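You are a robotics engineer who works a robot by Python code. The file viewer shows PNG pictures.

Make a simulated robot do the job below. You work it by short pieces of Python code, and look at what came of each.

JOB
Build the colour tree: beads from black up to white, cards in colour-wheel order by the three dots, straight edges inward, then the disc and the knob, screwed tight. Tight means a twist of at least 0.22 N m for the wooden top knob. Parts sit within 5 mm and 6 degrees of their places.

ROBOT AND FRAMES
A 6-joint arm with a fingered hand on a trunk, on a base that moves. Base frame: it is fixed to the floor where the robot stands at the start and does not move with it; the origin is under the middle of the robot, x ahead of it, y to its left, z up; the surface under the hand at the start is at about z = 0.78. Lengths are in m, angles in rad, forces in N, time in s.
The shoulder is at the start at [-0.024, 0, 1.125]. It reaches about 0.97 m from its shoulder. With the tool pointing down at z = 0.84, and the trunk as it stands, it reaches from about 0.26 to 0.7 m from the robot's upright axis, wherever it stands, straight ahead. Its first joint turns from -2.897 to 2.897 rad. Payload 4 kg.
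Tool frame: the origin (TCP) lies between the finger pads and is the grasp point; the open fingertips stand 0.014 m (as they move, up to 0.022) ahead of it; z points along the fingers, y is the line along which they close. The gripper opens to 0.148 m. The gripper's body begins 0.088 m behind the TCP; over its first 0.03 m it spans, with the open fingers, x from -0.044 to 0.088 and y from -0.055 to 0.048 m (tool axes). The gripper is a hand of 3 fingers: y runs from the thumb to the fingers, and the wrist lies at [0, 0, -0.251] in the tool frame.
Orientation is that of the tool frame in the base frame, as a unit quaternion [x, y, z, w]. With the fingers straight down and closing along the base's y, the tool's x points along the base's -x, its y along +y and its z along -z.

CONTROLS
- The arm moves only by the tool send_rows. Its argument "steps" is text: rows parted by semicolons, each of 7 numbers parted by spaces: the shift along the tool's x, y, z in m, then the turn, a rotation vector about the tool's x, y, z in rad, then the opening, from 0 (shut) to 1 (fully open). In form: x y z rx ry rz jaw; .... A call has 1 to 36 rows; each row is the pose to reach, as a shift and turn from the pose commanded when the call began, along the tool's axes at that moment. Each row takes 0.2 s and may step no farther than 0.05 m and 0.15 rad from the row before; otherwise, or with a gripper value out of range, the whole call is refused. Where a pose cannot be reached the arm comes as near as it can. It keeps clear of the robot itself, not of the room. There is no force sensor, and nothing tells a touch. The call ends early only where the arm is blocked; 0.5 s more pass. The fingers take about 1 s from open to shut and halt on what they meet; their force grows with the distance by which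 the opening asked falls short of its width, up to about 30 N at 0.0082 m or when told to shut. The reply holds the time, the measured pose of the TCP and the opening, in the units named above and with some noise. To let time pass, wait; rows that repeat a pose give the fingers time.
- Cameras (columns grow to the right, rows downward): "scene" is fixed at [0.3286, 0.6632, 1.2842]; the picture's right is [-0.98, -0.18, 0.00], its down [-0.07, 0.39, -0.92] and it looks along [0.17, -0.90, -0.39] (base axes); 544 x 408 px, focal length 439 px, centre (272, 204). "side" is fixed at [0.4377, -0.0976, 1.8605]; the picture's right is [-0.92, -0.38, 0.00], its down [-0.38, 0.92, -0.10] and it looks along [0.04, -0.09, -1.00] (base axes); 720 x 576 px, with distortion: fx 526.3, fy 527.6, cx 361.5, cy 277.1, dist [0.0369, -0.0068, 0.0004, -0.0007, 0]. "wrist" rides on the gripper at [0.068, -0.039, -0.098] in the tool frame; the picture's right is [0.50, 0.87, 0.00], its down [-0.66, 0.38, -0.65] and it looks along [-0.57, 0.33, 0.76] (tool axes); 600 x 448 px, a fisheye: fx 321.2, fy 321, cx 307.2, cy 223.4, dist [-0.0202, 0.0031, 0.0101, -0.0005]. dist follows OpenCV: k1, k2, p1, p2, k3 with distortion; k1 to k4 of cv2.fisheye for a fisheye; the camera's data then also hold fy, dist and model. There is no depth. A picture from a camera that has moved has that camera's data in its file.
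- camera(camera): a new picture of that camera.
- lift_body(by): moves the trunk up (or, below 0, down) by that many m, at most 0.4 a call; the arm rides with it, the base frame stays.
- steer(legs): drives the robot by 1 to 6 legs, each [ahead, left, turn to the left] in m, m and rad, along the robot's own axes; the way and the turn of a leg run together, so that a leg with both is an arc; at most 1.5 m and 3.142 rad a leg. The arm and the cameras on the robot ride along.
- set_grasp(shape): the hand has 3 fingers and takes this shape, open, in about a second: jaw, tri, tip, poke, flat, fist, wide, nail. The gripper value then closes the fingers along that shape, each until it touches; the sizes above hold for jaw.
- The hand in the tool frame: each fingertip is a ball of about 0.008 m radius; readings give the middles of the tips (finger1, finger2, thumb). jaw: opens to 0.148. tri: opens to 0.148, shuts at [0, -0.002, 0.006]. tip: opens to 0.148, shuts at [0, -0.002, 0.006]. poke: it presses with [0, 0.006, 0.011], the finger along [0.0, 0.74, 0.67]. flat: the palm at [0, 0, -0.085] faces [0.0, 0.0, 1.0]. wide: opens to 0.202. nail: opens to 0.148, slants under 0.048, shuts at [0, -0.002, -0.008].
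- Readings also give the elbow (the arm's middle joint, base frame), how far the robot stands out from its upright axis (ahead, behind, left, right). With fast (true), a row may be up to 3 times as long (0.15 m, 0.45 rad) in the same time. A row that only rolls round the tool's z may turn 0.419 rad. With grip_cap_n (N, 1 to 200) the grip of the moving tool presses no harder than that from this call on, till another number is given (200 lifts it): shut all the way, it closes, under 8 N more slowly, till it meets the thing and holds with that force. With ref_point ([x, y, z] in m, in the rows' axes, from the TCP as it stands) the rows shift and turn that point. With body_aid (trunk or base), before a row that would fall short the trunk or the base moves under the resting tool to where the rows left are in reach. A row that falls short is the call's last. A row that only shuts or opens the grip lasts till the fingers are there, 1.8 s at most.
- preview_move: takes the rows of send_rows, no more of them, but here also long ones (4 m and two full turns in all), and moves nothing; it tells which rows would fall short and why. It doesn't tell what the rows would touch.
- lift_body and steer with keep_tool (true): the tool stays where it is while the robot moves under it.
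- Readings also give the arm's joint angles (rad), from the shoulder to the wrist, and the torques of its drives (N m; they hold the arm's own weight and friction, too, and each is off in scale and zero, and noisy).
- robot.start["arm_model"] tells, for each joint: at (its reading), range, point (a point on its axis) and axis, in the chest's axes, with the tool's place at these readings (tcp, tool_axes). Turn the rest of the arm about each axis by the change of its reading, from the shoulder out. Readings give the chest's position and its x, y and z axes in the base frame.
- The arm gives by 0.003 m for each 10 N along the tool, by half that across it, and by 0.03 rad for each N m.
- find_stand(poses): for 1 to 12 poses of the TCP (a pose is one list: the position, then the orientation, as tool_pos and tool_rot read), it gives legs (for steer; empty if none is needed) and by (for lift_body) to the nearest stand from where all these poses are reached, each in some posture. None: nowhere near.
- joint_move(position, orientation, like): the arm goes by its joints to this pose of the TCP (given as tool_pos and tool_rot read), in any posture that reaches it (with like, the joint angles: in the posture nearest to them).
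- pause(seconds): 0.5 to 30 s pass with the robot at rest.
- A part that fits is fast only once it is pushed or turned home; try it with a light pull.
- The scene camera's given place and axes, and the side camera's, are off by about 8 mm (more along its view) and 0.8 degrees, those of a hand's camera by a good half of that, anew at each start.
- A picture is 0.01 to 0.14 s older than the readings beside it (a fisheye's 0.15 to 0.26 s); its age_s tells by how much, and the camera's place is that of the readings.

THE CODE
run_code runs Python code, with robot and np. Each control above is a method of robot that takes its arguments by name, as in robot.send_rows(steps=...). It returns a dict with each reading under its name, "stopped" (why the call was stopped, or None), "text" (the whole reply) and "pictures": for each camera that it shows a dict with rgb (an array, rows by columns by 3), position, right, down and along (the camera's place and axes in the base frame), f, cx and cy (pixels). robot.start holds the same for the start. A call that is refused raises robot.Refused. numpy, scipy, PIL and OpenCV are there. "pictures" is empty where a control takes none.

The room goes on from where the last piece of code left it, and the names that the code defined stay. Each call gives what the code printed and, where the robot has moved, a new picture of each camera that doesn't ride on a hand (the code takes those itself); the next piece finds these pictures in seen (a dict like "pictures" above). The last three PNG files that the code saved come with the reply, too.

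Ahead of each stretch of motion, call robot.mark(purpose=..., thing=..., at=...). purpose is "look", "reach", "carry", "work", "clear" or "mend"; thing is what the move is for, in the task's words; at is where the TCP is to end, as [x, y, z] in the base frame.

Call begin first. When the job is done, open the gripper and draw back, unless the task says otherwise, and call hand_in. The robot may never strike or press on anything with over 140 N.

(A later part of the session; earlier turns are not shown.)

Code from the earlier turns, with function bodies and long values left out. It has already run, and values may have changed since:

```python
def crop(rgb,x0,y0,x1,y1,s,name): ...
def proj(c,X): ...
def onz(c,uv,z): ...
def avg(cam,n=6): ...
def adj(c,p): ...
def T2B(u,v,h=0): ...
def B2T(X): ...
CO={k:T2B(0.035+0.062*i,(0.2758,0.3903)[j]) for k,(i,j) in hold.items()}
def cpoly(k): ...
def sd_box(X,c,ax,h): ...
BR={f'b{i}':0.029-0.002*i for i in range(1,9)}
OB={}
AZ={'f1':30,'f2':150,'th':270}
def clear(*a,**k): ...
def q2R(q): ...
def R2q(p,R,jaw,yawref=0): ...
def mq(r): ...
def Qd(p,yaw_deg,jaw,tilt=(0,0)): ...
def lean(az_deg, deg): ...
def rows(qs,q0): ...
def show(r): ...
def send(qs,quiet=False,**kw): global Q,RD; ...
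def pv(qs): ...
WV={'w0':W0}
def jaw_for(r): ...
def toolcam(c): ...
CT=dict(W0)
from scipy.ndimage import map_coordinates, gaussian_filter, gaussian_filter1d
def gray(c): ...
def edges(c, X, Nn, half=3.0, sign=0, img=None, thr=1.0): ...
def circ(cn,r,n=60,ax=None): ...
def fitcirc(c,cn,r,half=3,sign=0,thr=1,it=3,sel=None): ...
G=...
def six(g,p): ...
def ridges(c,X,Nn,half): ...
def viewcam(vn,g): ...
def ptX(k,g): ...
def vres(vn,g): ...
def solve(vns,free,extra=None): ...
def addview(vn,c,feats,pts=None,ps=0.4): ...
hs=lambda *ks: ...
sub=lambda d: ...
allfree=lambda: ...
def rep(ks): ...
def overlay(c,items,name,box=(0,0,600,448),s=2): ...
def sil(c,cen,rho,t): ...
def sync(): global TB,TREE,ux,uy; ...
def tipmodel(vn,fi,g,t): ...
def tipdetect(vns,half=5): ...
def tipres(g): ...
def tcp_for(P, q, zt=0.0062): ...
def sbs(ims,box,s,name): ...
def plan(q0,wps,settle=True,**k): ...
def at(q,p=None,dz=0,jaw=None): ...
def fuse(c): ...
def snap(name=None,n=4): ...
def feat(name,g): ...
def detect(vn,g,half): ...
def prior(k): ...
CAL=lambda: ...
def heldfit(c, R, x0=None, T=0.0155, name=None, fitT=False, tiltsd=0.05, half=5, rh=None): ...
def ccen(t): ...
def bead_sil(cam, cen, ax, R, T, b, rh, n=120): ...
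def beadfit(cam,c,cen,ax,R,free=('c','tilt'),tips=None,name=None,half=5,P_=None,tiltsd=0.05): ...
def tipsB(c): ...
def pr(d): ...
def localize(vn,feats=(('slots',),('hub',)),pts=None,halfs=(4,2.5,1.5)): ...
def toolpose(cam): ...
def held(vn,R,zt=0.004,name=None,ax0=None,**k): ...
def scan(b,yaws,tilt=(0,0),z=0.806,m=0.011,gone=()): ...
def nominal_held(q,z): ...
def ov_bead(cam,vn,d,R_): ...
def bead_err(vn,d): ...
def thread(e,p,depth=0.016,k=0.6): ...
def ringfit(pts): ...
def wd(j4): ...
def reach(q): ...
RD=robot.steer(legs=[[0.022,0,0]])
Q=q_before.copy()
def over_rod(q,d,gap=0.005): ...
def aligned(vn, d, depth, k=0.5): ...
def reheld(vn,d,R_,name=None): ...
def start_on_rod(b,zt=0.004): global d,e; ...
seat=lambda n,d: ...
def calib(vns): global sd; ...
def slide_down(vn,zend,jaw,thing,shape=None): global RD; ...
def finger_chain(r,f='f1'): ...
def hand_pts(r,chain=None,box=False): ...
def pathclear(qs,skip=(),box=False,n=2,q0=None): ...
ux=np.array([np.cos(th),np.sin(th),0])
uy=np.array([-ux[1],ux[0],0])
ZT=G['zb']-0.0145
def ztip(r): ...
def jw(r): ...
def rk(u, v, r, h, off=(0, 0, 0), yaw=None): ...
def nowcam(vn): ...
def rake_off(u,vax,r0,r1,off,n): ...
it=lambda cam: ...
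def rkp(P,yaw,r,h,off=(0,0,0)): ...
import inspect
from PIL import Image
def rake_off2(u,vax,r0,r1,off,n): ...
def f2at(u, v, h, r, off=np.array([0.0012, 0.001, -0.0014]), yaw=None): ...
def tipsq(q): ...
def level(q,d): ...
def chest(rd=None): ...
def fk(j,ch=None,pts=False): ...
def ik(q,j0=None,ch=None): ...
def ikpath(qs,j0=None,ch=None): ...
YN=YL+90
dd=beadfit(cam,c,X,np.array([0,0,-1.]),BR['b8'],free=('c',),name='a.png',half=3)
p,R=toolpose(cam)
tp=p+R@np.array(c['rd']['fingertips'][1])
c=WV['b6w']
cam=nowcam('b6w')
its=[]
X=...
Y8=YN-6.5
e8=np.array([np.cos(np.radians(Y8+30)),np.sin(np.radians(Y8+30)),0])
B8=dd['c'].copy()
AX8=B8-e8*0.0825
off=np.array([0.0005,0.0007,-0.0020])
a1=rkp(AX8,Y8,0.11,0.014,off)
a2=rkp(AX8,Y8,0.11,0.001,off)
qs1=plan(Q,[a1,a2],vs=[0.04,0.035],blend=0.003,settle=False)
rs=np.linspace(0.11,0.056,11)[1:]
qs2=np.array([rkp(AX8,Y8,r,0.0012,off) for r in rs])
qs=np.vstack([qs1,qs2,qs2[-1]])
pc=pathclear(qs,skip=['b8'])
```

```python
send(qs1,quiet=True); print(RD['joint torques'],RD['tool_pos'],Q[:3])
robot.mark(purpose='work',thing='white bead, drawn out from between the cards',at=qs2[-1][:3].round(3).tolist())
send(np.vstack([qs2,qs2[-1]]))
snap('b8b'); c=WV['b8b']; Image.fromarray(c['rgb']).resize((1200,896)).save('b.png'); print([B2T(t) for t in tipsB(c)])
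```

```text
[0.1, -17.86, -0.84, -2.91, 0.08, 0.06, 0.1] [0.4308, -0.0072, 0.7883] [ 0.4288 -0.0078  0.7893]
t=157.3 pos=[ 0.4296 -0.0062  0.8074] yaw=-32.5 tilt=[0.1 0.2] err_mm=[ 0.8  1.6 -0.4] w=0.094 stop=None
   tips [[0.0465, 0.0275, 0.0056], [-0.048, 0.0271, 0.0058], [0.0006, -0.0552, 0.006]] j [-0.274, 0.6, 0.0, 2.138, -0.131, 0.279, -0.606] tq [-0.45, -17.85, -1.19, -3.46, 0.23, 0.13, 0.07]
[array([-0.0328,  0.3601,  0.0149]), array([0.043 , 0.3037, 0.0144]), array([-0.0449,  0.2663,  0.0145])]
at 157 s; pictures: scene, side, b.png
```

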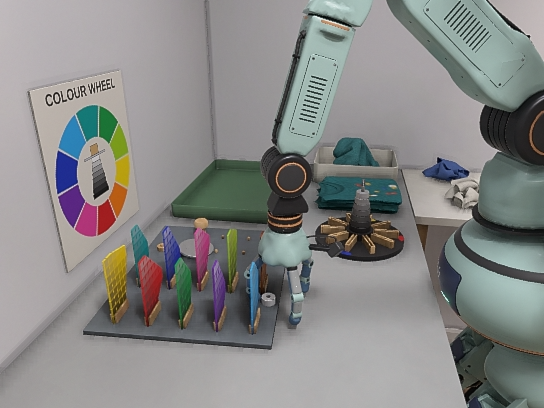

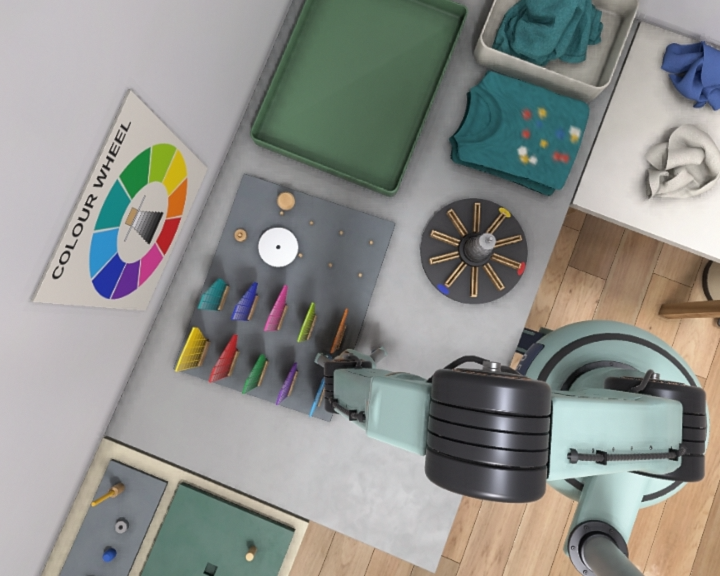

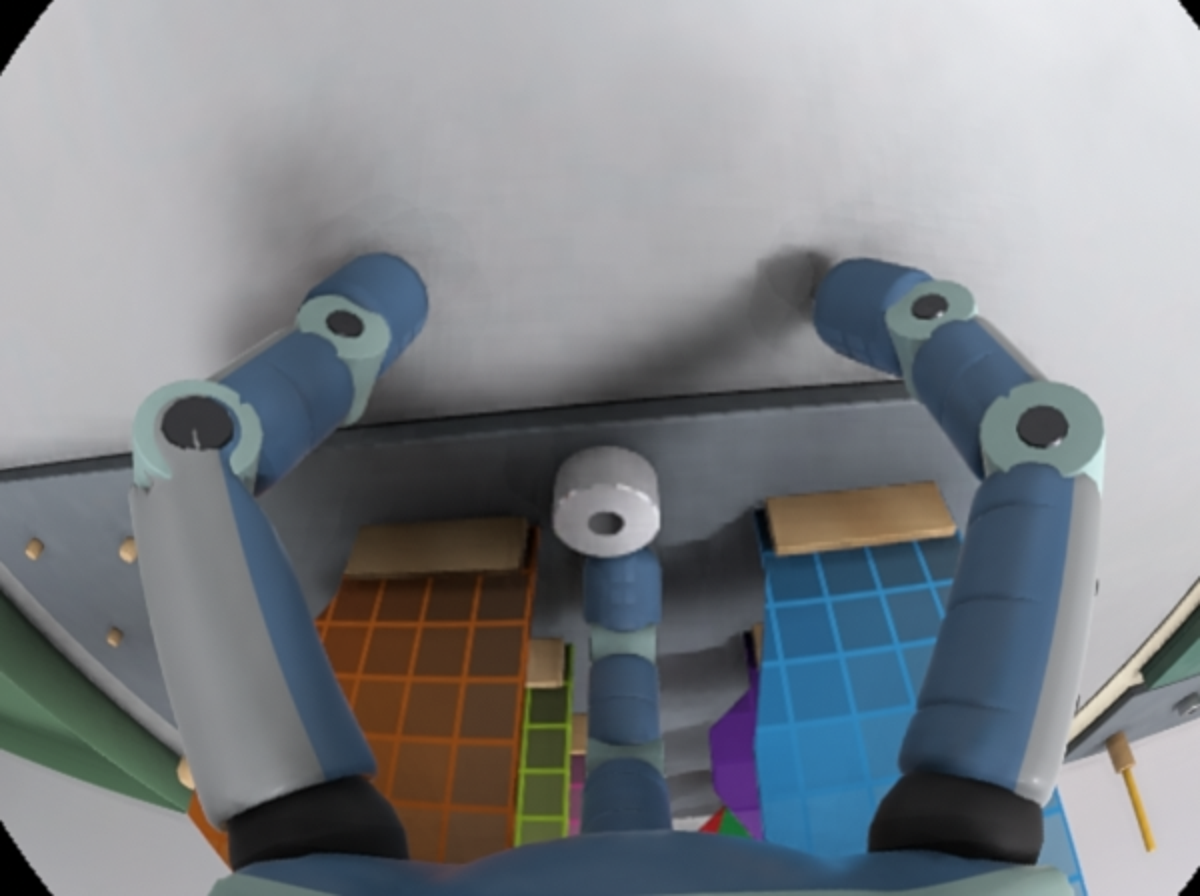

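```python
snap('b8c'); c=WV['b8c']; cam=nowcam('b8c')
X=onz(cam,[[302.5,261]],ZT+0.0148)[0]; print(B2T(X))
dd=beadfit(cam,c,X,np.array([0,0,-1.]),BR['b8'],free=('c',),name='a.png',half=4); pr(dd); print(B2T(dd['c']))
p,R=toolpose(cam); tp=p+R@np.array(c['rd']['fingertips'][1]); print('tip',B2T(tp),'axis',B2T(p),'off',p-Q[:3])
print('edge',[B2T(onz(cam,[x],ZT+0.001)[0]).round(4) for x in ([200,220],[300,210.5],[430,201])])
its=[]
for k in ('orange','sky','lime','purple'):
    P=cpoly(k); P=np.vstack([np.linspace(a,b,12) for a,b in zip(P,np.roll(P,-1,0))]); X=CO[k]+np.outer(P[:,0],-uy)+np.outer(P[:,1],[0,0,1]); its.append((proj(cam,X),(255,255,0)))
its.append((proj(cam,np.array([T2B(0,v,0.0015) for v in np.linspace(0.2,0.4165,40)])),(255,0,0)))
overlay(c,its,'b.png',(100,180,540,448),3)
```

```text
[0.0217 0.3024 0.0157]
{'c': array([460.22, -11.73, 806.03]), 'ax': array([    0.,     0., -1000.]), 'T': np.float64(13.9), 'b': np.float64(0.5), 'rh': np.float64(4.22), 'R': np.float64(12.8), 'res': 0.49, 'n': 150}
[0.0185 0.3028 0.019 ]
tip [0.0431 0.3038 0.0138] axis [-0.0116  0.3105  0.0198] off [ 0.0009  0.0017 -0.001 ]
edge [array([0.0014, 0.2523, 0.0019]), array([0.0012, 0.3035, 0.0019]), array([0.0019, 0.3674, 0.0019])]
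at 157 s; pictures: a.png, b.png
```

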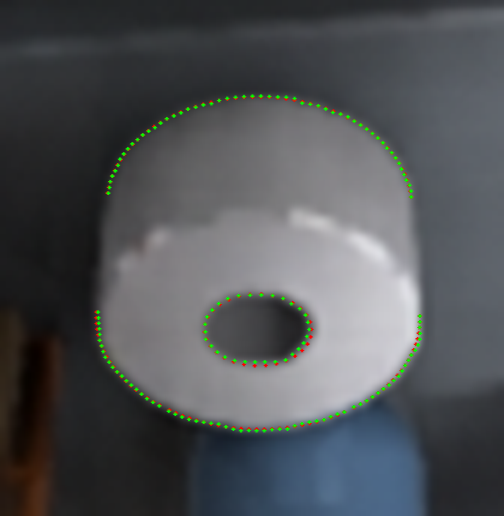

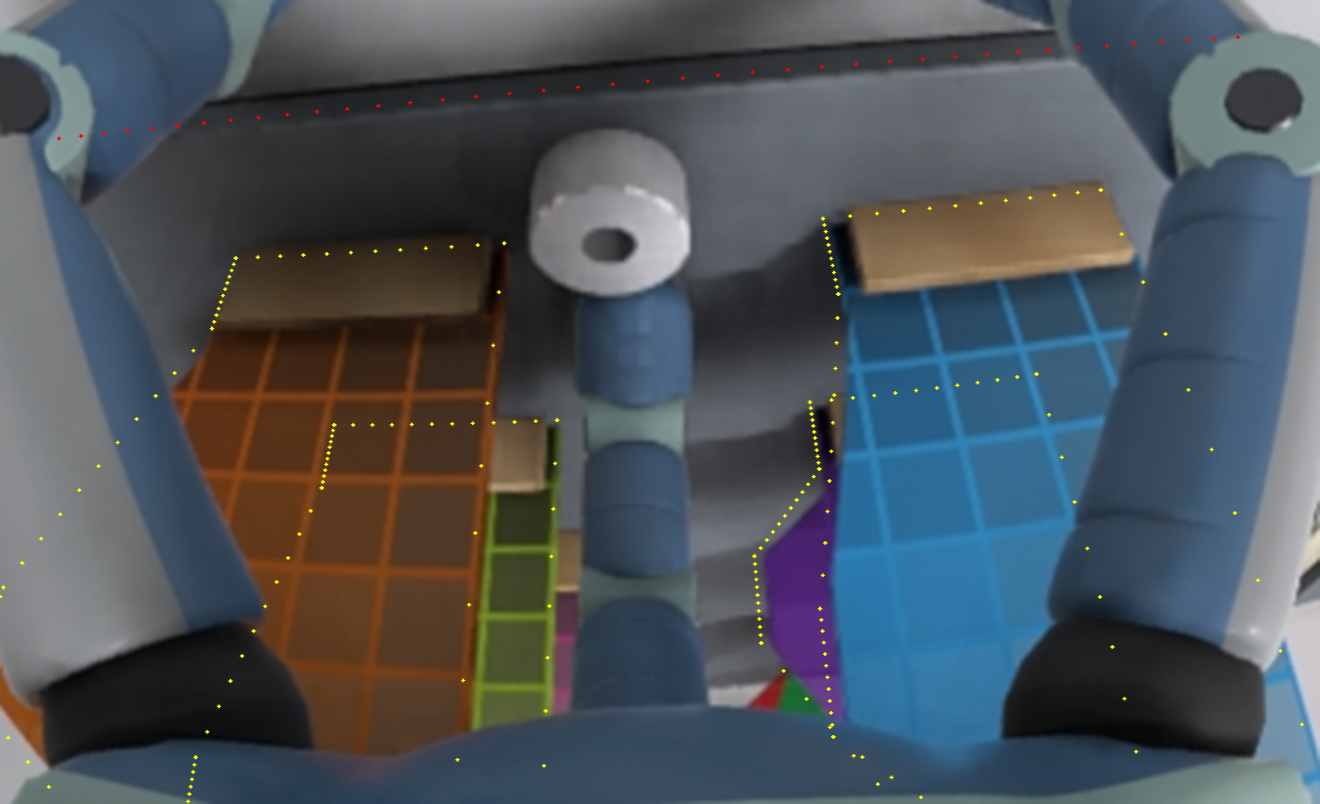

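```python
off=np.array([0.0008,0.0014,-0.0009])
def f2pose(P,yaw,r,tilt,off):
    q=Qd([0,0,0],yaw,jw(r),tilt); a=np.radians(AZ['f2']); q[:3]=np.asarray(P)-q2R(q)@[r*np.cos(a),r*np.sin(a),0.0055]-off; return q
Ln=lean(172,7)
P1=T2B(0.0435,0.3015); P1[2]=ZT+0.012; P2=T2B(0.0305,0.3015); P2[2]=ZT+0.0115
a=f2pose(P1,Y8,0.052,Ln*0.3,off); b=f2pose(P2,Y8,0.036,Ln,off)
qs=np.array([a]+[a+(b-a)*t for t in (0.25,0.5,0.75,1,1)])
print(pathclear(qs,skip=['b8']),ikpath(qs)[[0,-1]].round(2),[B2T(t+off).round(4) for t in tipsq(b)])
for vb in (0.303,0.306):
  for L_,az in ((7,172),(8,165),(7,160)):
    q=Qd([0,0,0],Y8,jw(0.02),lean(az,L_)); P_=T2B(0.0075,vb); P_[2]=0.7985; q[:3]=tcp_for(P_,q,0.005)
    print(vb,L_,az,clear(q[:3],q2R(q),0.021,skip=['b8'],n=3),ik(q)[0].round(2))
```

```text
[(4.4, 'orange', 'palm'), (7.4, 'sky', 'palm'), (8.3, 'h_orange', 'f2')] [[-0.27  0.6   0.    2.16 -0.23  0.22 -0.51  0.  ]
 [-0.29  0.6   0.    2.22 -0.77  0.13  0.04  0.  ]] [array([-0.0193,  0.3385,  0.006 ]), array([0.0304, 0.3015, 0.0129]), array([-0.0264,  0.2766,  0.0067])]
0.303 7 172 [(-1.2, 'orange', 'palm'), (2.7, 'sky', 'palm'), (8.6, 'h_orange', 'f2')] [-0.28  0.6   0.    2.17 -0.6   0.15 -0.14]
0.303 8 165 [(-0.6, 'orange', 'palm'), (2.8, 'sky', 'palm'), (8.7, 'h_orange', 'f2')] [-0.29  0.6   0.    2.18 -0.79  0.16  0.06]
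0.303 7 160 [(-1.0, 'orange', 'palm'), (1.2, 'sky', 'palm'), (8.7, 'h_orange', 'f2')] [-0.29  0.61  0.    2.16 -0.65  0.18 -0.08]
0.306 7 172 [(-1.2, 'orange', 'palm'), (2.0, 'sky', 'palm'), (11.6, 'h_orange', 'f2')] [-0.28  0.6   0.    2.17 -0.6   0.15 -0.13]
0.306 8 165 [(0.0, 'orange', 'palm'), (0.8, 'sky', 'palm'), (11.7, 'h_orange', 'f2')] [-0.3   0.6   0.    2.18 -0.78  0.16  0.06]
0.306 7 160 [(-0.0, 'sky', 'palm'), (0.1, 'orange', 'palm'), (11.7, 'h_orange', 'f2')] [-0.3   0.61  0.    2.16 -0.65  0.18 -0.07]
at 157 s; pictures: none, as the robot has not moved
```

```python
ct=adj(CT,six(G,'he')); print(ct['position'])
c=WV['b7h']; crop(c['rgb'],90,370,530,448,3,'a.png')
pts=np.array([[125,436.5],[150,436.5],[175,440.5],[195,434],[215,426],[240,420.5],[270,417],[310,415.5],[350,417.5],[385,421],[410,424.5],[435,429],[465,427],[500,427]])
for z in (-0.085,-0.088):
    X=onz(ct,pts,z); print(z,[(round(np.degrees(np.arctan2(x[1],x[0]))),round(np.hypot(*x[:2])*1000,1)) for x in X])
Sn=avg('scene'); crop(Sn['rgb'],235,195,345,335,7,'b.png')
```

```text
[ 0.0699 -0.0435 -0.1013]
-0.085 [(-157, np.float64(110.4)), (-154, np.float64(76.4)), (-157, np.float64(64.5)), (-143, np.float64(38.7)), (-115, np.float64(25.0)), (-86, np.float64(20.5)), (-61, np.float64(19.4)), (-36, np.float64(18.8)), (-9, np.float64(17.1)), (27, np.float64(17.8)), (55, np.float64(23.2)), (78, np.float64(36.6)), (81, np.float64(52.2)), (89, np.float64(88.1))]
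-0.088 [(-148, np.float64(82.4)), (-140, np.float64(55.8)), (-142, np.float64(45.5)), (-114, np.float64(29.7)), (-81, np.float64(26.8)), (-60, np.float64(28.4)), (-47, np.float64(30.0)), (-34, np.float64(30.5)), (-21, np.float64(28.5)), (-3, np.float64(25.9)), (18, np.float64(24.8)), (48, np.float64(28.6)), (61, np.float64(39.2)), (78, np.float64(65.4))]
at 157 s; pictures: a.png, b.png
```

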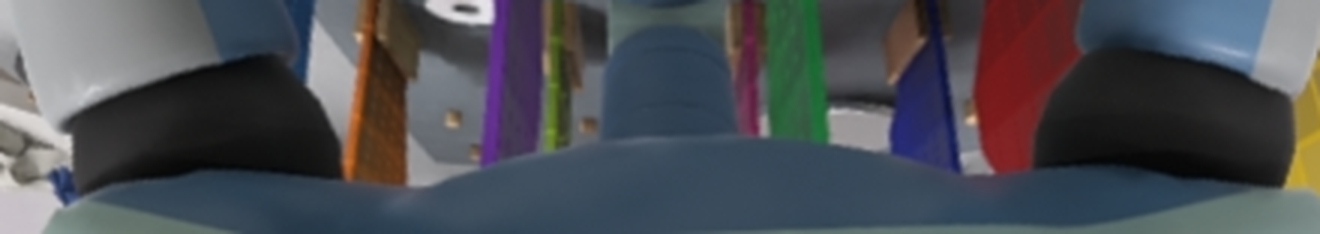

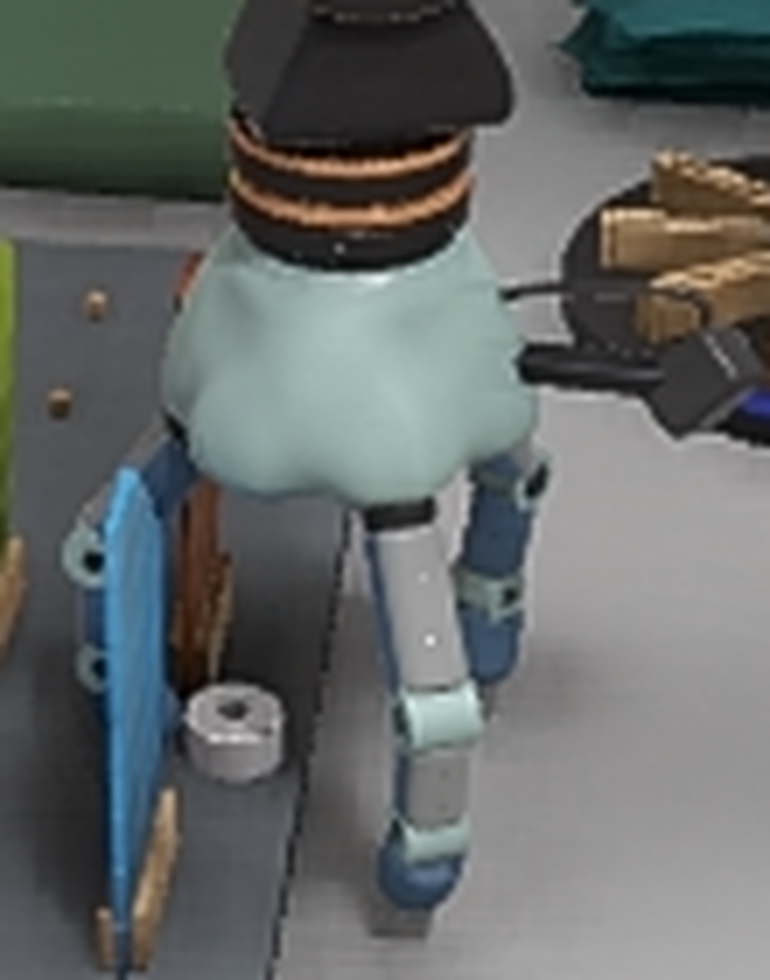

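```python
Ln=lean(170,8)
a=f2pose(P1,Y8,0.051,Ln*0.25,off); b=f2pose(P2,Y8,0.033,Ln,off)
qs=np.array([a]+[a+(b-a)*t for t in (0.2,0.4,0.6,0.8,1,1)])
print(pathclear(qs,skip=['b8']),pv(qs))
send(qs)
snap('b8d'); c=WV['b8d']; Image.fromarray(c['rgb']).resize((1200,896)).save('b.png'); print([B2T(t) for t in tipsB(c)])
```

```text
[(3.3, 'orange', 'palm'), (6.6, 'sky', 'palm'), (8.3, 'h_orange', 'f2')] every row is in reach
t=159.2 pos=[ 0.4376 -0.0109  0.8002] yaw=-32.5 tilt=[-1.6 -7.9] err_mm=[-0.5  1.2 -1. ] w=0.0477 stop=None
   tips [[0.0248, 0.0137, 0.0035], [-0.0245, 0.0134, 0.0039], [0.0003, -0.029, 0.0046]] j [-0.297, 0.602, 0.0, 2.211, -0.935, 0.129, 0.215] tq [-0.09, -16.21, -0.86, -3.21, 0.09, 0.02, 0.16]
[array([-0.0152,  0.3307,  0.0072]), array([0.0239, 0.3014, 0.0132]), array([-0.0207,  0.2818,  0.0071])]
at 159 s; pictures: scene, side, b.png
```

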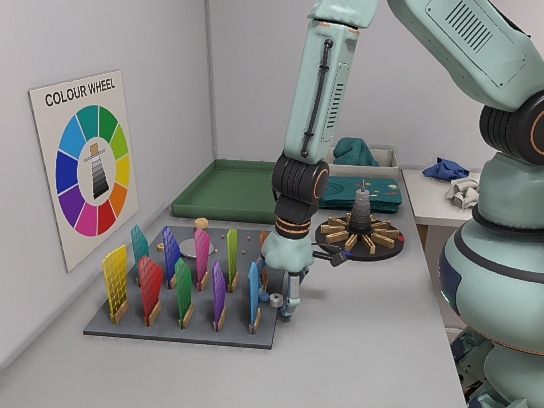

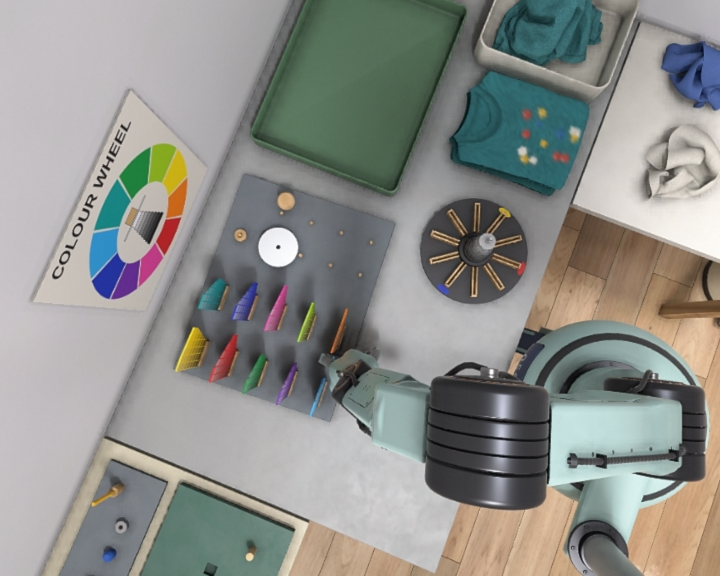

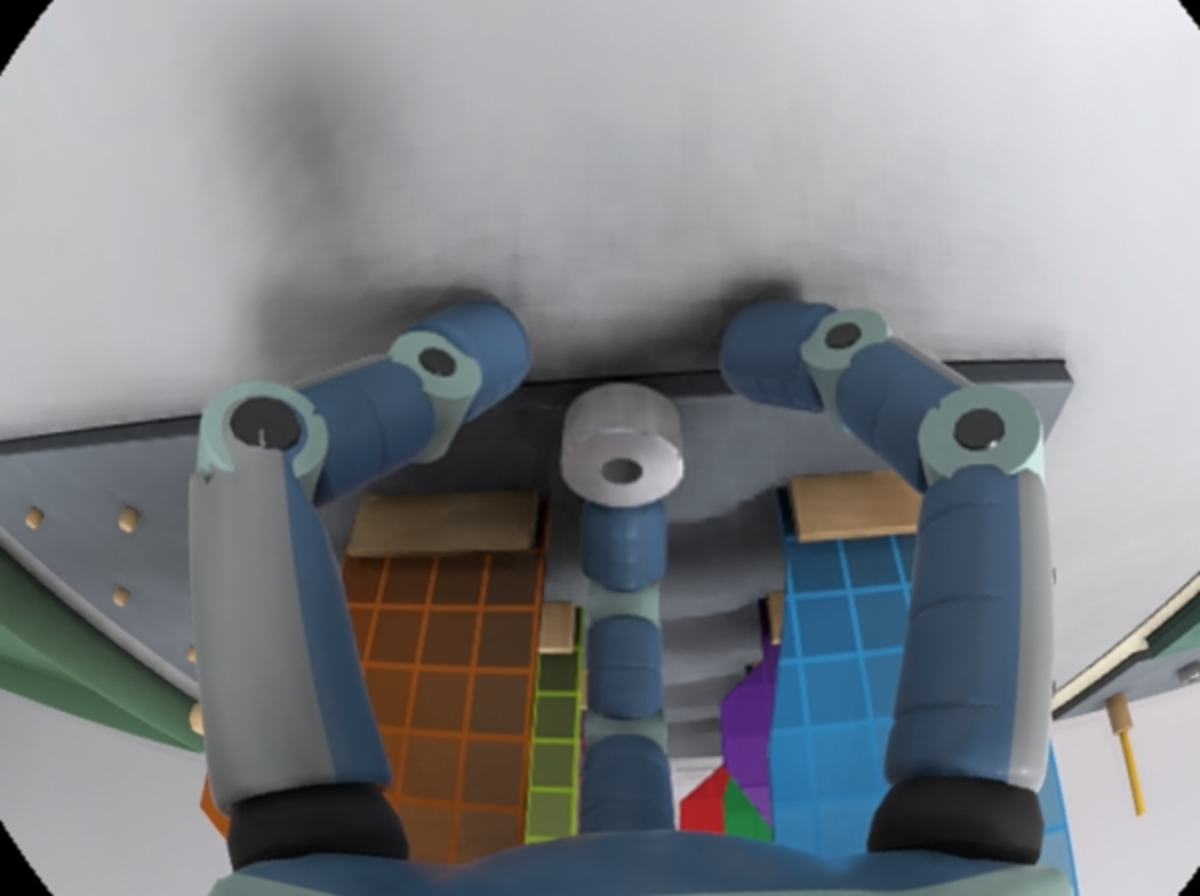

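```python
snap('b8e'); c=WV['b8e']; cam=nowcam('b8e')
g_=gaussian_filter(c['rgbf'].mean(2),1.5); sub_=g_[222:245,300:322]; iy,ix=np.unravel_index(sub_.argmin(),sub_.shape); print(300+ix,222+iy)
X=onz(cam,[[300+ix,222+iy]],ZT+0.0155)[0]; print(B2T(X))
dd=beadfit(cam,c,X,np.array([0,0,-1.]),BR['b8'],name='a.png',half=4,tiltsd=0.05); pr(dd); print(B2T(dd['c']))
p,R=toolpose(cam); print('axis',B2T(p),'off',p-Q[:3],'bead in tool',R.T@(dd['c']-p))
print('edge',[B2T(onz(cam,[x],ZT+0.001)[0]).round(4) for x in ([260,203.5],[345,198],[500,190])])
crop(c['rgb'],220,150,400,300,6,'b.png')
print(robot.pause.__doc__ if False else '')
```

```text
315 234
[0.0058 0.3057 0.0164]
{'c': array([446.25, -11.53, 804.97]), 'ax': array([  15.75,  -11.01, -999.82]), 'T': np.float64(13.9), 'b': np.float64(0.5), 'rh': np.float64(4.22), 'R': np.float64(12.8), 'res': 0.48, 'n': 150}
[0.0046 0.304  0.018 ]
axis [-0.0037  0.3055  0.0126] off [-0.0002  0.0015 -0.0016] bead in tool [-0.0082  0.0039 -0.0041]
edge [array([0.    , 0.2815, 0.0019]), array([-0.    ,  0.3194,  0.0019]), array([-0.0007,  0.3945,  0.0019])]
at 159 s; pictures: a.png, b.png
```

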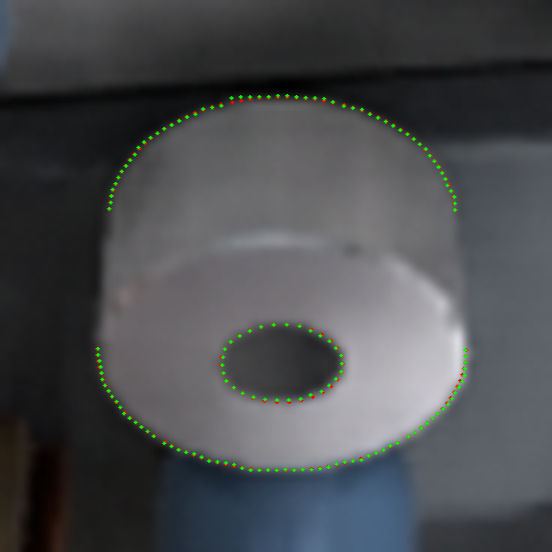

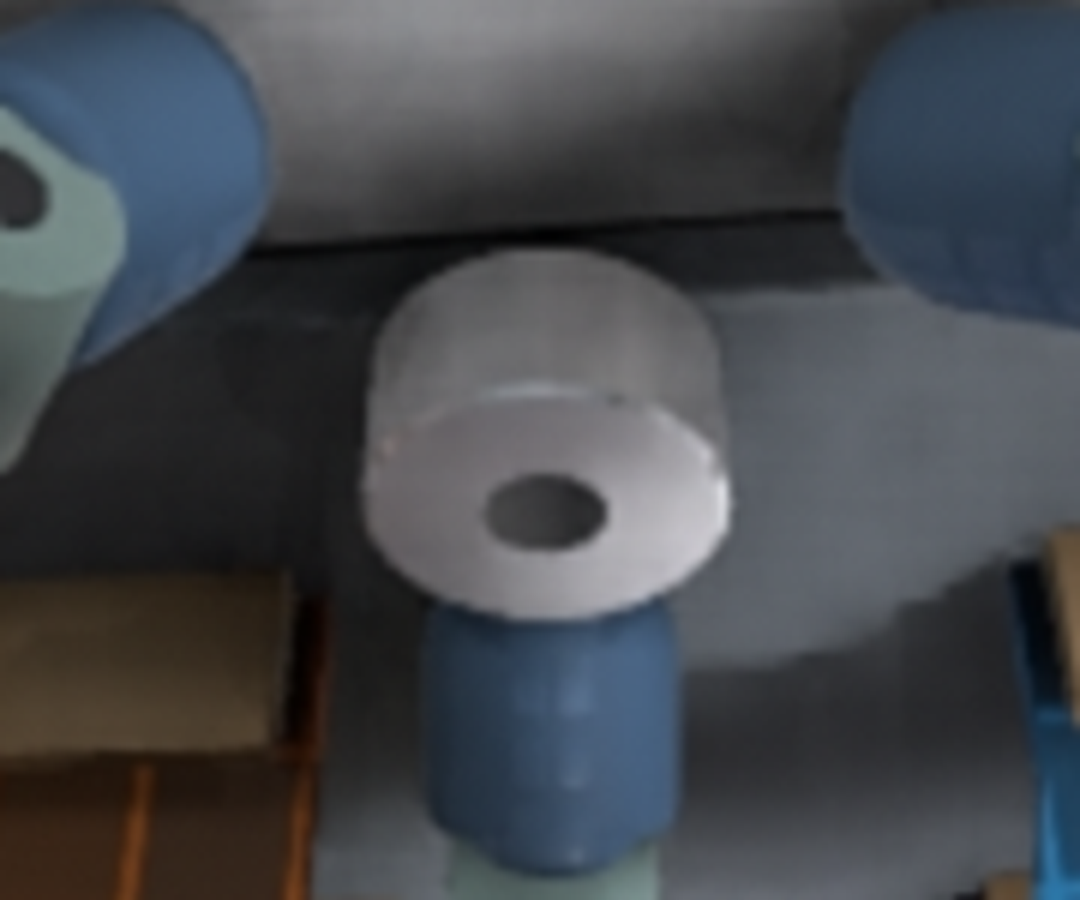

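```python
tc=np.mean([p+R@np.array(t) for t in c['rd']['fingertips']],0); tgt=dd['c'].copy(); tgt[2]=0.7976; tgt[:2]+=(ux*0.0003)[:2]
mv=tgt-tc; print(mv)
g=at(Q,Q[:3]+mv); print(clear(g[:3]+(p-Q[:3]),q2R(g),0.022,skip=['b8']))
robot.mark(purpose='reach',thing='white bead',at=g[:3].round(3).tolist())
send(plan(Q,[at(Q,Q[:3]+mv*[0.5,0.5,1.2]),g],v=0.025,blend=0.002))
send([at(Q,jaw=0.0195/0.202)],grip_cap_n=12)
snap('b8j'); c=WV['b8j']; d=held('b8j',BR['b8'],zt=-0.002,name='a.png'); Image.fromarray(c['rgb']).resize((1200,896)).save('b.png')
```

```text
[ 0.0086 -0.0005  0.002 ]
[(0.8, 'orange', 'palm'), (3.1, 'sky', 'palm'), (9.8, 'h_orange', 'f2')]
t=160.1 pos=[ 0.4464 -0.0113  0.802 ] yaw=-32.6 tilt=[-1.6 -7.9] err_mm=[-0.3  1.2 -1.2] w=0.05 stop=None
   tips [[0.029, 0.0163, 0.0055], [-0.0298, 0.0169, 0.0061], [-0.0002, -0.033, 0.0058]] j [-0.29, 0.602, 0.0, 2.189, -0.801, 0.143, 0.073] tq [0.02, -16.91, -0.79, -3.39, 0.09, 0.06, 0.11]
t=161.2 pos=[ 0.445  -0.0109  0.8019] yaw=-32.5 tilt=[-1.6 -7.8] err_mm=[-1.7  1.6 -1.3] w=0.0234 stop=None
   tips [[0.0193, 0.0079, 0.0061], [-0.0124, 0.0065, 0.0044], [0.0002, -0.0158, 0.004]] j [-0.291, 0.602, 0.0, 2.19, -0.801, 0.143, 0.072] tq [0.65, -17.55, -0.65, -4.29, 0.12, 0.06, 0.11]
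{'c': array([ 2.93, -0.02, -4.4 ]), 'ax': array([  -1.99,   -0.66, 1000.  ]), 'T': np.float64(13.9), 'b': np.float64(0.5), 'rh': np.float64(4.22), 'R': np.float64(12.8), 'res': 0.51, 'n': 70}
  tips centre (array([0.0037, 0.0009]), np.float64(0.01707163876353702))
at 161 s; pictures: scene, side, a.png, b.png
```

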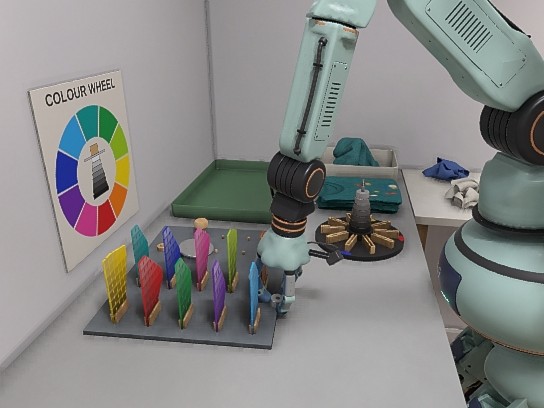

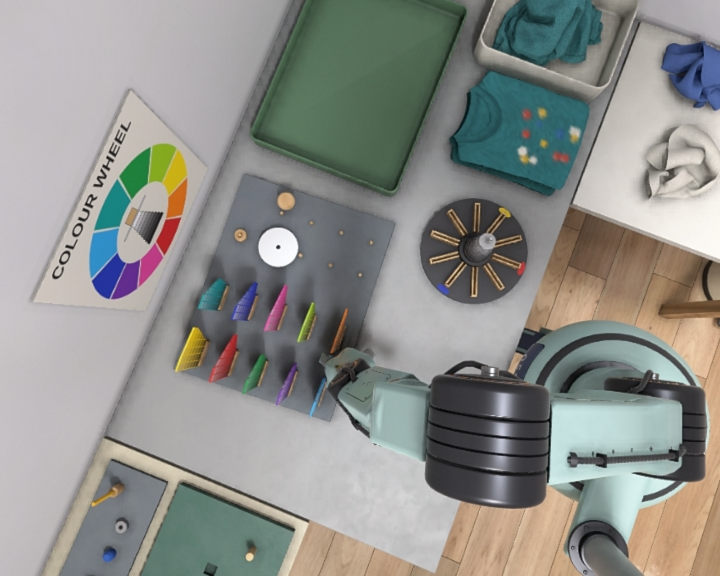

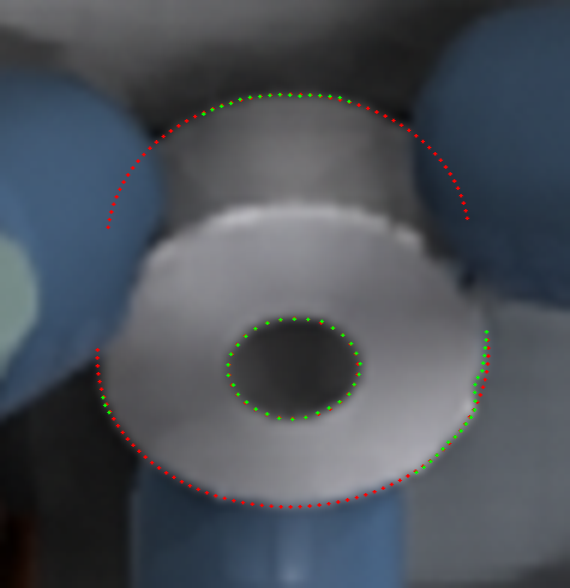

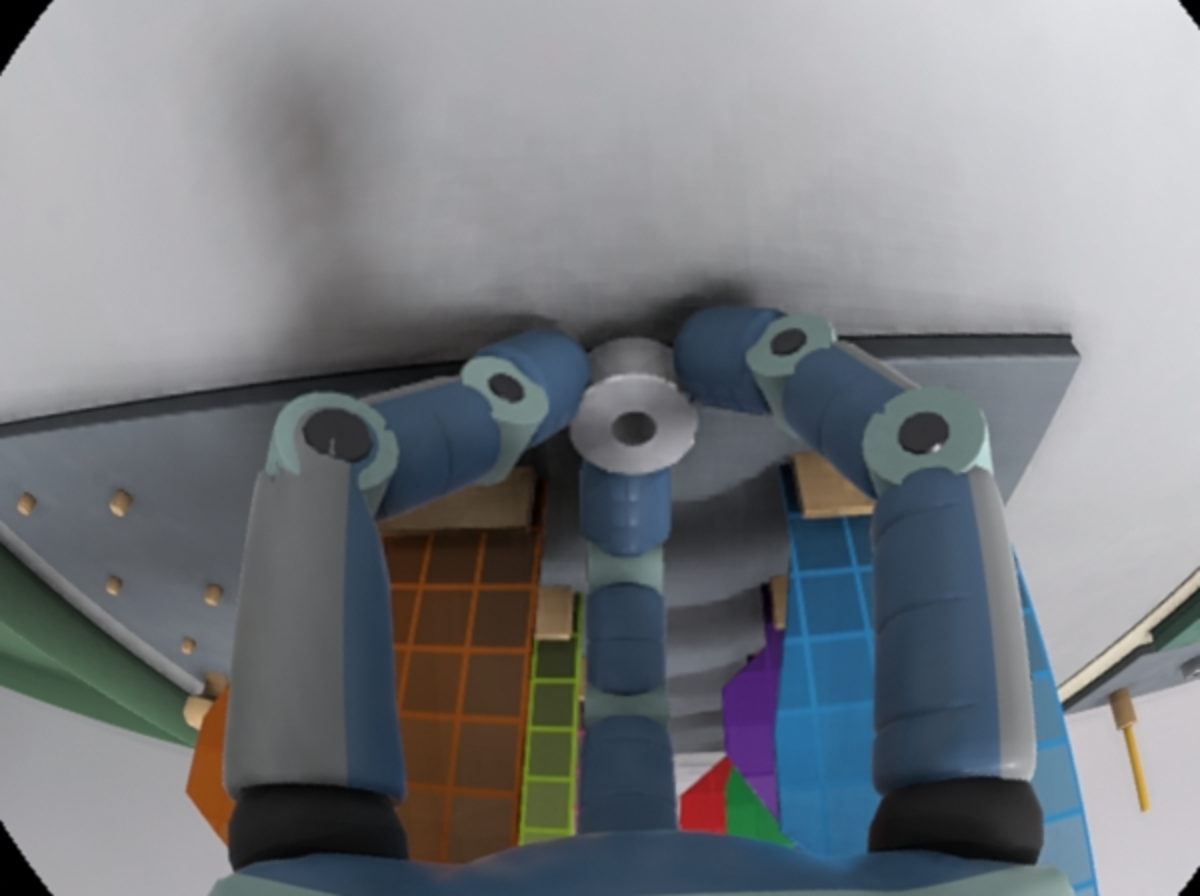

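```python
robot.mark(purpose='carry',thing='white bead',at=[0.293,-0.322,0.92])
q1=at(Q,dz=0.004); q2=at(Q,Q[:3]+np.array([0,0,0.012])-ux*0.002)
send(plan(Q,[q1,q2],v=0.02,blend=0.002))
snap('b8l'); d=held('b8l',BR['b8'],zt=-0.004,name='a.png',ax0=np.array([0,0,1.]))
```

```text
t=162.3 pos=[ 0.4446 -0.011   0.8151] yaw=-32.5 tilt=[-1.6 -7.9] err_mm=[-0.1  1.6 -0.1] w=0.0226 stop=None
   tips [[0.0171, 0.0092, 0.006], [-0.0135, 0.0065, 0.0039], [-0.0001, -0.0155, 0.0056]] j [-0.293, 0.569, 0.0, 2.199, -0.71, 0.159, -0.017] tq [-0.22, -16.26, -0.74, -3.65, 0.2, 0.1, 0.01]
{'c': array([ 2.82, -1.58, -4.96]), 'ax': array([  1.86, -29.84, 999.55]), 'T': np.float64(13.9), 'b': np.float64(0.5), 'rh': np.float64(4.22), 'R': np.float64(12.8), 'res': 0.53, 'n': 71}
  tips centre (array([0.0024, 0.0011]), np.float64(0.016787420018231563))
at 162 s; pictures: scene, side, a.png
```

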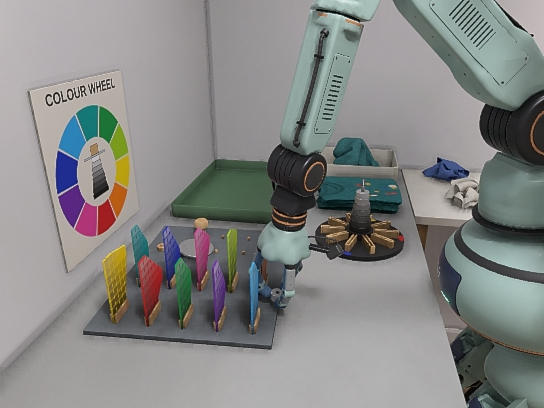

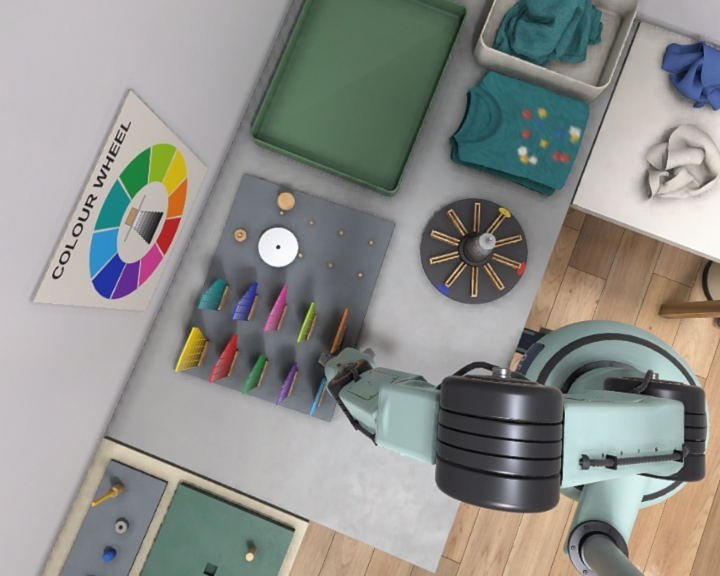

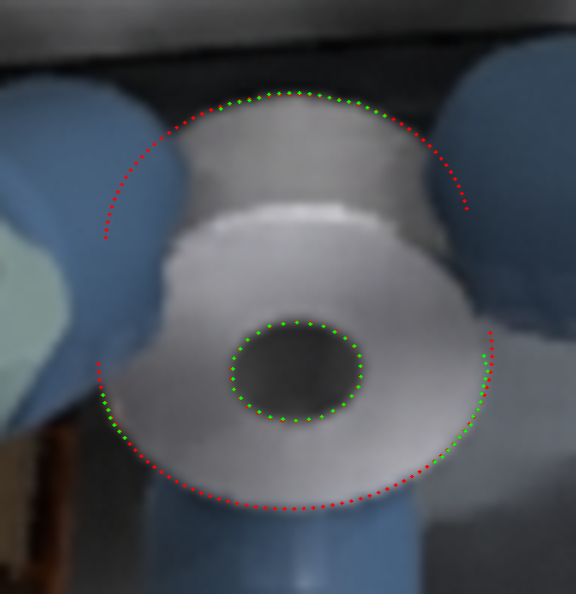

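```python
d['ax']=np.array([0.0,-0.02,1.]); d['ax']/=np.linalg.norm(d['ax'])
t=over_rod(level(at(Q),d),d,gap=0.006); 
w1=at(Q,Q[:3]+np.array([-0.030,0,0.10])); w1[4:6]*=0.5
w2=at(t,[0.305,-0.27,0.976]); w3=at(t,dz=0.011)
qs=plan(Q,[w1,w2,w3,t],vs=[0.14,0.2,0.1,0.05],blend=[0.035,0.03,0.008])
pc=pathclear(qs[:-4],skip=['b8']); pc2=pathclear(qs[2:-4],skip=['b8'],q0=qs[1]); print(len(qs),pc,pc2,pv(qs)); print(ikpath(qs)[::2].round(2))
```

```text
16 [(2.0, 'orange', 'palm'), (12.9, 'h_orange', 'f2'), (20.4, 'sky', 'f2'), (22.7, 'rod', 'th')] [(7.9, 'orange', 'f2'), (21.0, 'sky', 'f2'), (22.7, 'rod', 'th'), (111.5, 'lime', 'f2')] every row is in reach
[[-0.29  0.54  0.    2.21 -0.59  0.17 -0.14  0.  ]
 [-0.29  0.39  0.    2.25 -0.27  0.3  -0.45  0.  ]
 [-0.22  0.23  0.    2.32 -0.13  0.41 -0.67  0.  ]
 [-0.01  0.12  0.    2.42 -0.    0.43 -0.99  0.  ]
 [ 0.25  0.04  0.    2.46  0.1   0.49 -1.33  0.  ]
 [ 0.52  0.01  0.    2.44  0.16  0.58 -1.64  0.  ]
 [ 0.67  0.07  0.    2.39  0.19  0.59 -1.82  0.  ]
 [ 0.72  0.13  0.    2.38  0.21  0.55 -1.89  0.  ]]
at 162 s; pictures: scene, side
```

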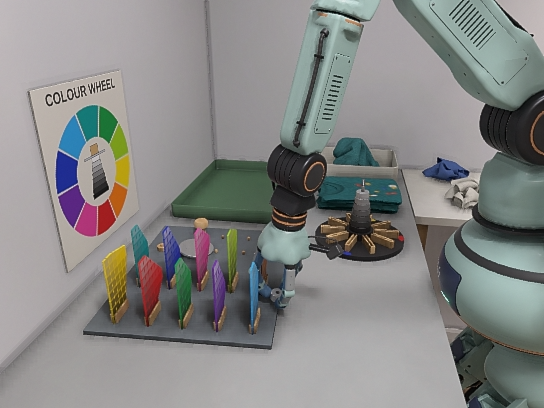

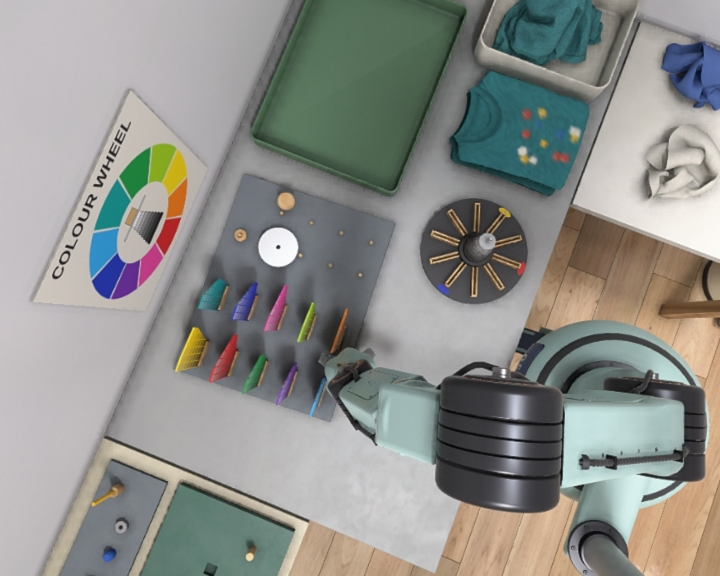

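```python
w1=at(Q,Q[:3]+np.array([-0.036,0.002,0.105])); w1[4:6]*=0.5
qs=plan(Q,[w1,w2,w3,t],vs=[0.14,0.2,0.1,0.05],blend=[0.035,0.03,0.008]); print(pathclear(qs[2:-4],skip=['b8'],q0=qs[1]))
send(qs)
snap('b8u'); localize('b8u'); d=held('b8u',BR['b8'],zt=-0.005,name='a.png'); e,ax,p,R=bead_err('b8u',d); OB.pop('b8',None)
Image.fromarray(WV['b8u']['rgb']).resize((1200,896)).save('b.png')
```

```text
[(8.7, 'orange', 'f2'), (20.1, 'sky', 'f2'), (20.6, 'rod', 'th'), (119.2, 'lime', 'f2')]
t=166.2 pos=[ 0.2951 -0.3231  0.9533] yaw=-33.0 tilt=[ 0.6 -0.4] err_mm=[-0.3  0.7  0.5] w=0.0216 stop=None
   tips [[0.0169, 0.0085, 0.0064], [-0.0132, 0.0058, 0.0033], [-0.0002, -0.0168, 0.0053]] j [0.703, 0.124, 0.0, 2.382, 0.192, 0.543, -1.861] tq [1.13, -11.4, -0.53, -5.05, 0.13, 0.08, 0.08]
loc b8u 182 0.18 [ 0.01  0.17 -0.55  0.59 -0.    0.51]
{'c': array([ 1.09, -1.82, -3.33]), 'ax': array([ -4.26,  16.72, 999.85]), 'T': np.float64(13.9), 'b': np.float64(0.5), 'rh': np.float64(4.22), 'R': np.float64(12.8), 'res': 0.52, 'n': 72}
  tips centre (array([ 0.0025, -0.0002]), np.float64(0.016817223791517143))
rod-bottom mm [-0.92  0.99 -3.75] bead tilt deg [1.14 1.33] tool [ 0.2952 -0.3228  0.9522] tool-cmd [-0.11  0.97 -0.64]
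at 166 s; pictures: scene, side, a.png, b.png
```

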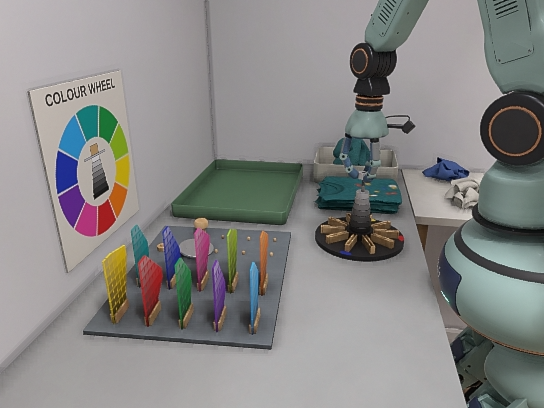

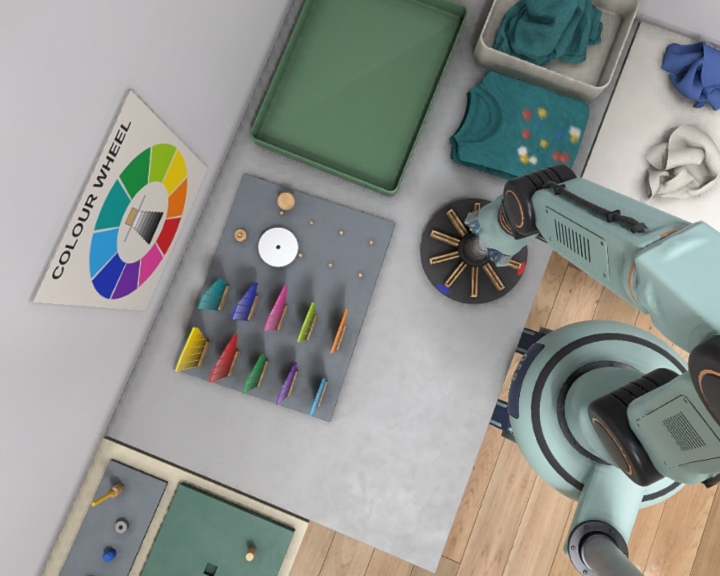

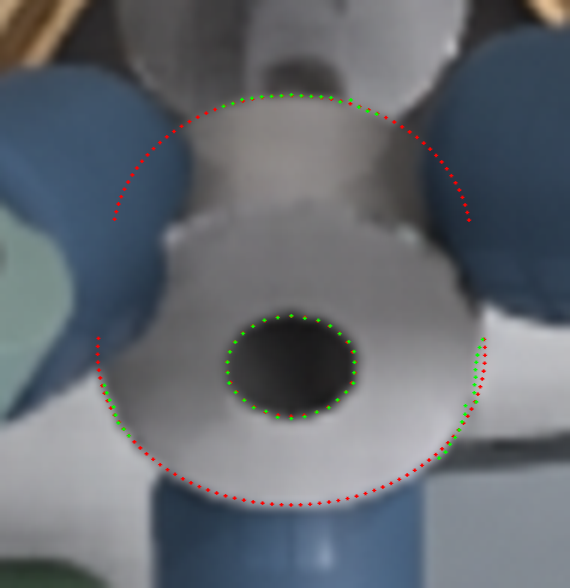

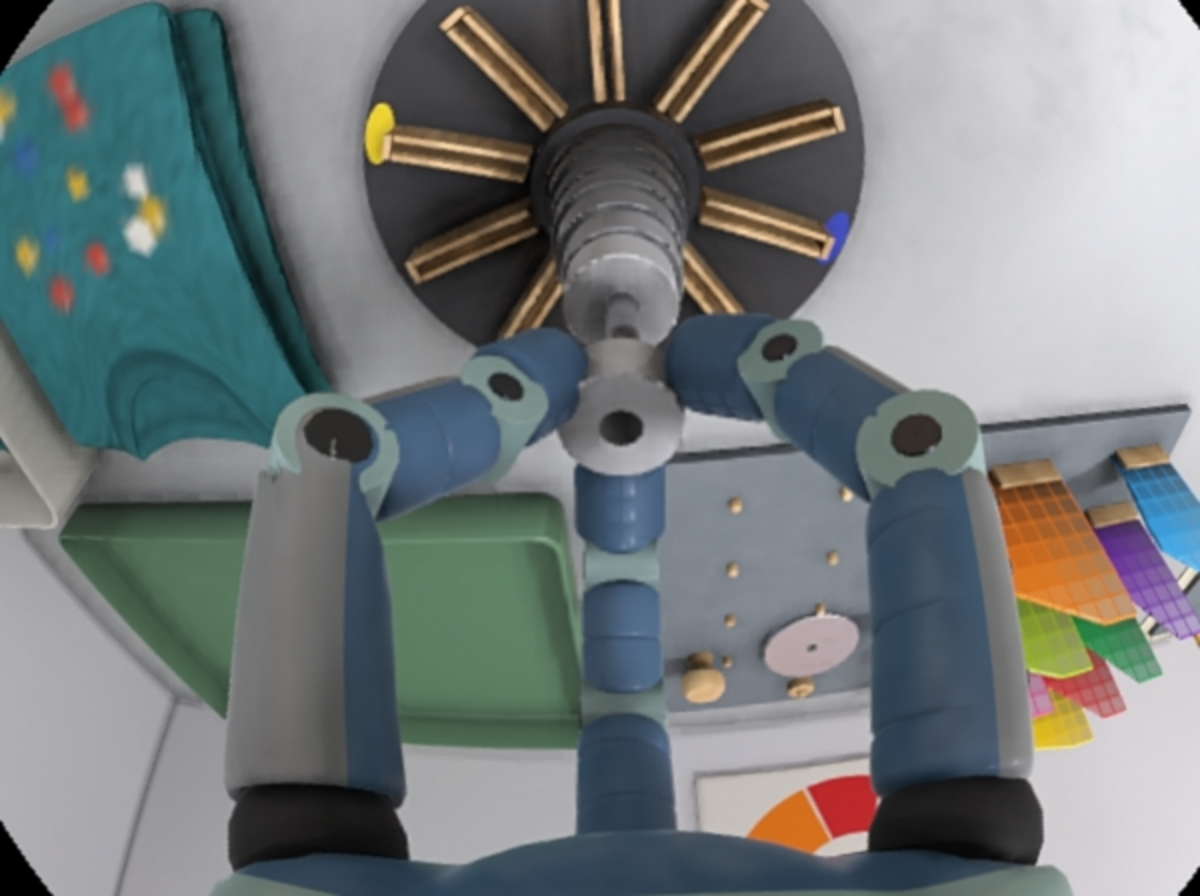

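```python
d['c']=d['c']+np.array([0.0003,-0.00017,-0.0004]); d['ax']=np.array([-0.003,0.008,1.]); d['ax']/=np.linalg.norm(d['ax'])
t=aligned('b8u',d,0.009)
send(plan(Q,[at(t,dz=0.0115),t],vs=[0.02,0.022],blend=0.002)); snap('b8v'); localize('b8v'); d=reheld('b8v',d,BR['b8'],'b.png'); e,ax,p,R=bead_err('b8v',d)
print(seat(8,d))
```

```text
t=167.7 pos=[ 0.2938 -0.3203  0.9392] yaw=-33.0 tilt=[-0.   0.4] err_mm=[-0.9  2.4 -0.1] w=0.0218 stop=None
   tips [[0.0169, 0.0085, 0.0064], [-0.0117, 0.0062, 0.0042], [-0.0002, -0.0168, 0.0053]] j [0.682, 0.154, 0.0, 2.396, 0.162, 0.497, -1.819] tq [1.43, -11.12, -0.45, -4.64, 0.27, 0.24, 0.08]
loc b8v 174 0.18 [-0.33 -0.73 -0.3  -1.26  0.59 -0.04]
{'c': array([ 1.14, -1.4 , -3.71]), 'ax': array([-29.93,  22.05, 999.31]), 'T': np.float64(13.9), 'b': np.float64(0.5), 'rh': np.float64(4.22), 'R': np.float64(12.8), 'res': 0.58, 'n': 70}
rod-bottom mm [ 0.3  -0.99  9.31] bead tilt deg [1.71 0.02] tool [ 0.2937 -0.321   0.9387] tool-cmd [-1.    1.71 -0.62]
0.9190729166972693
at 168 s; pictures: scene, side, b.png
```

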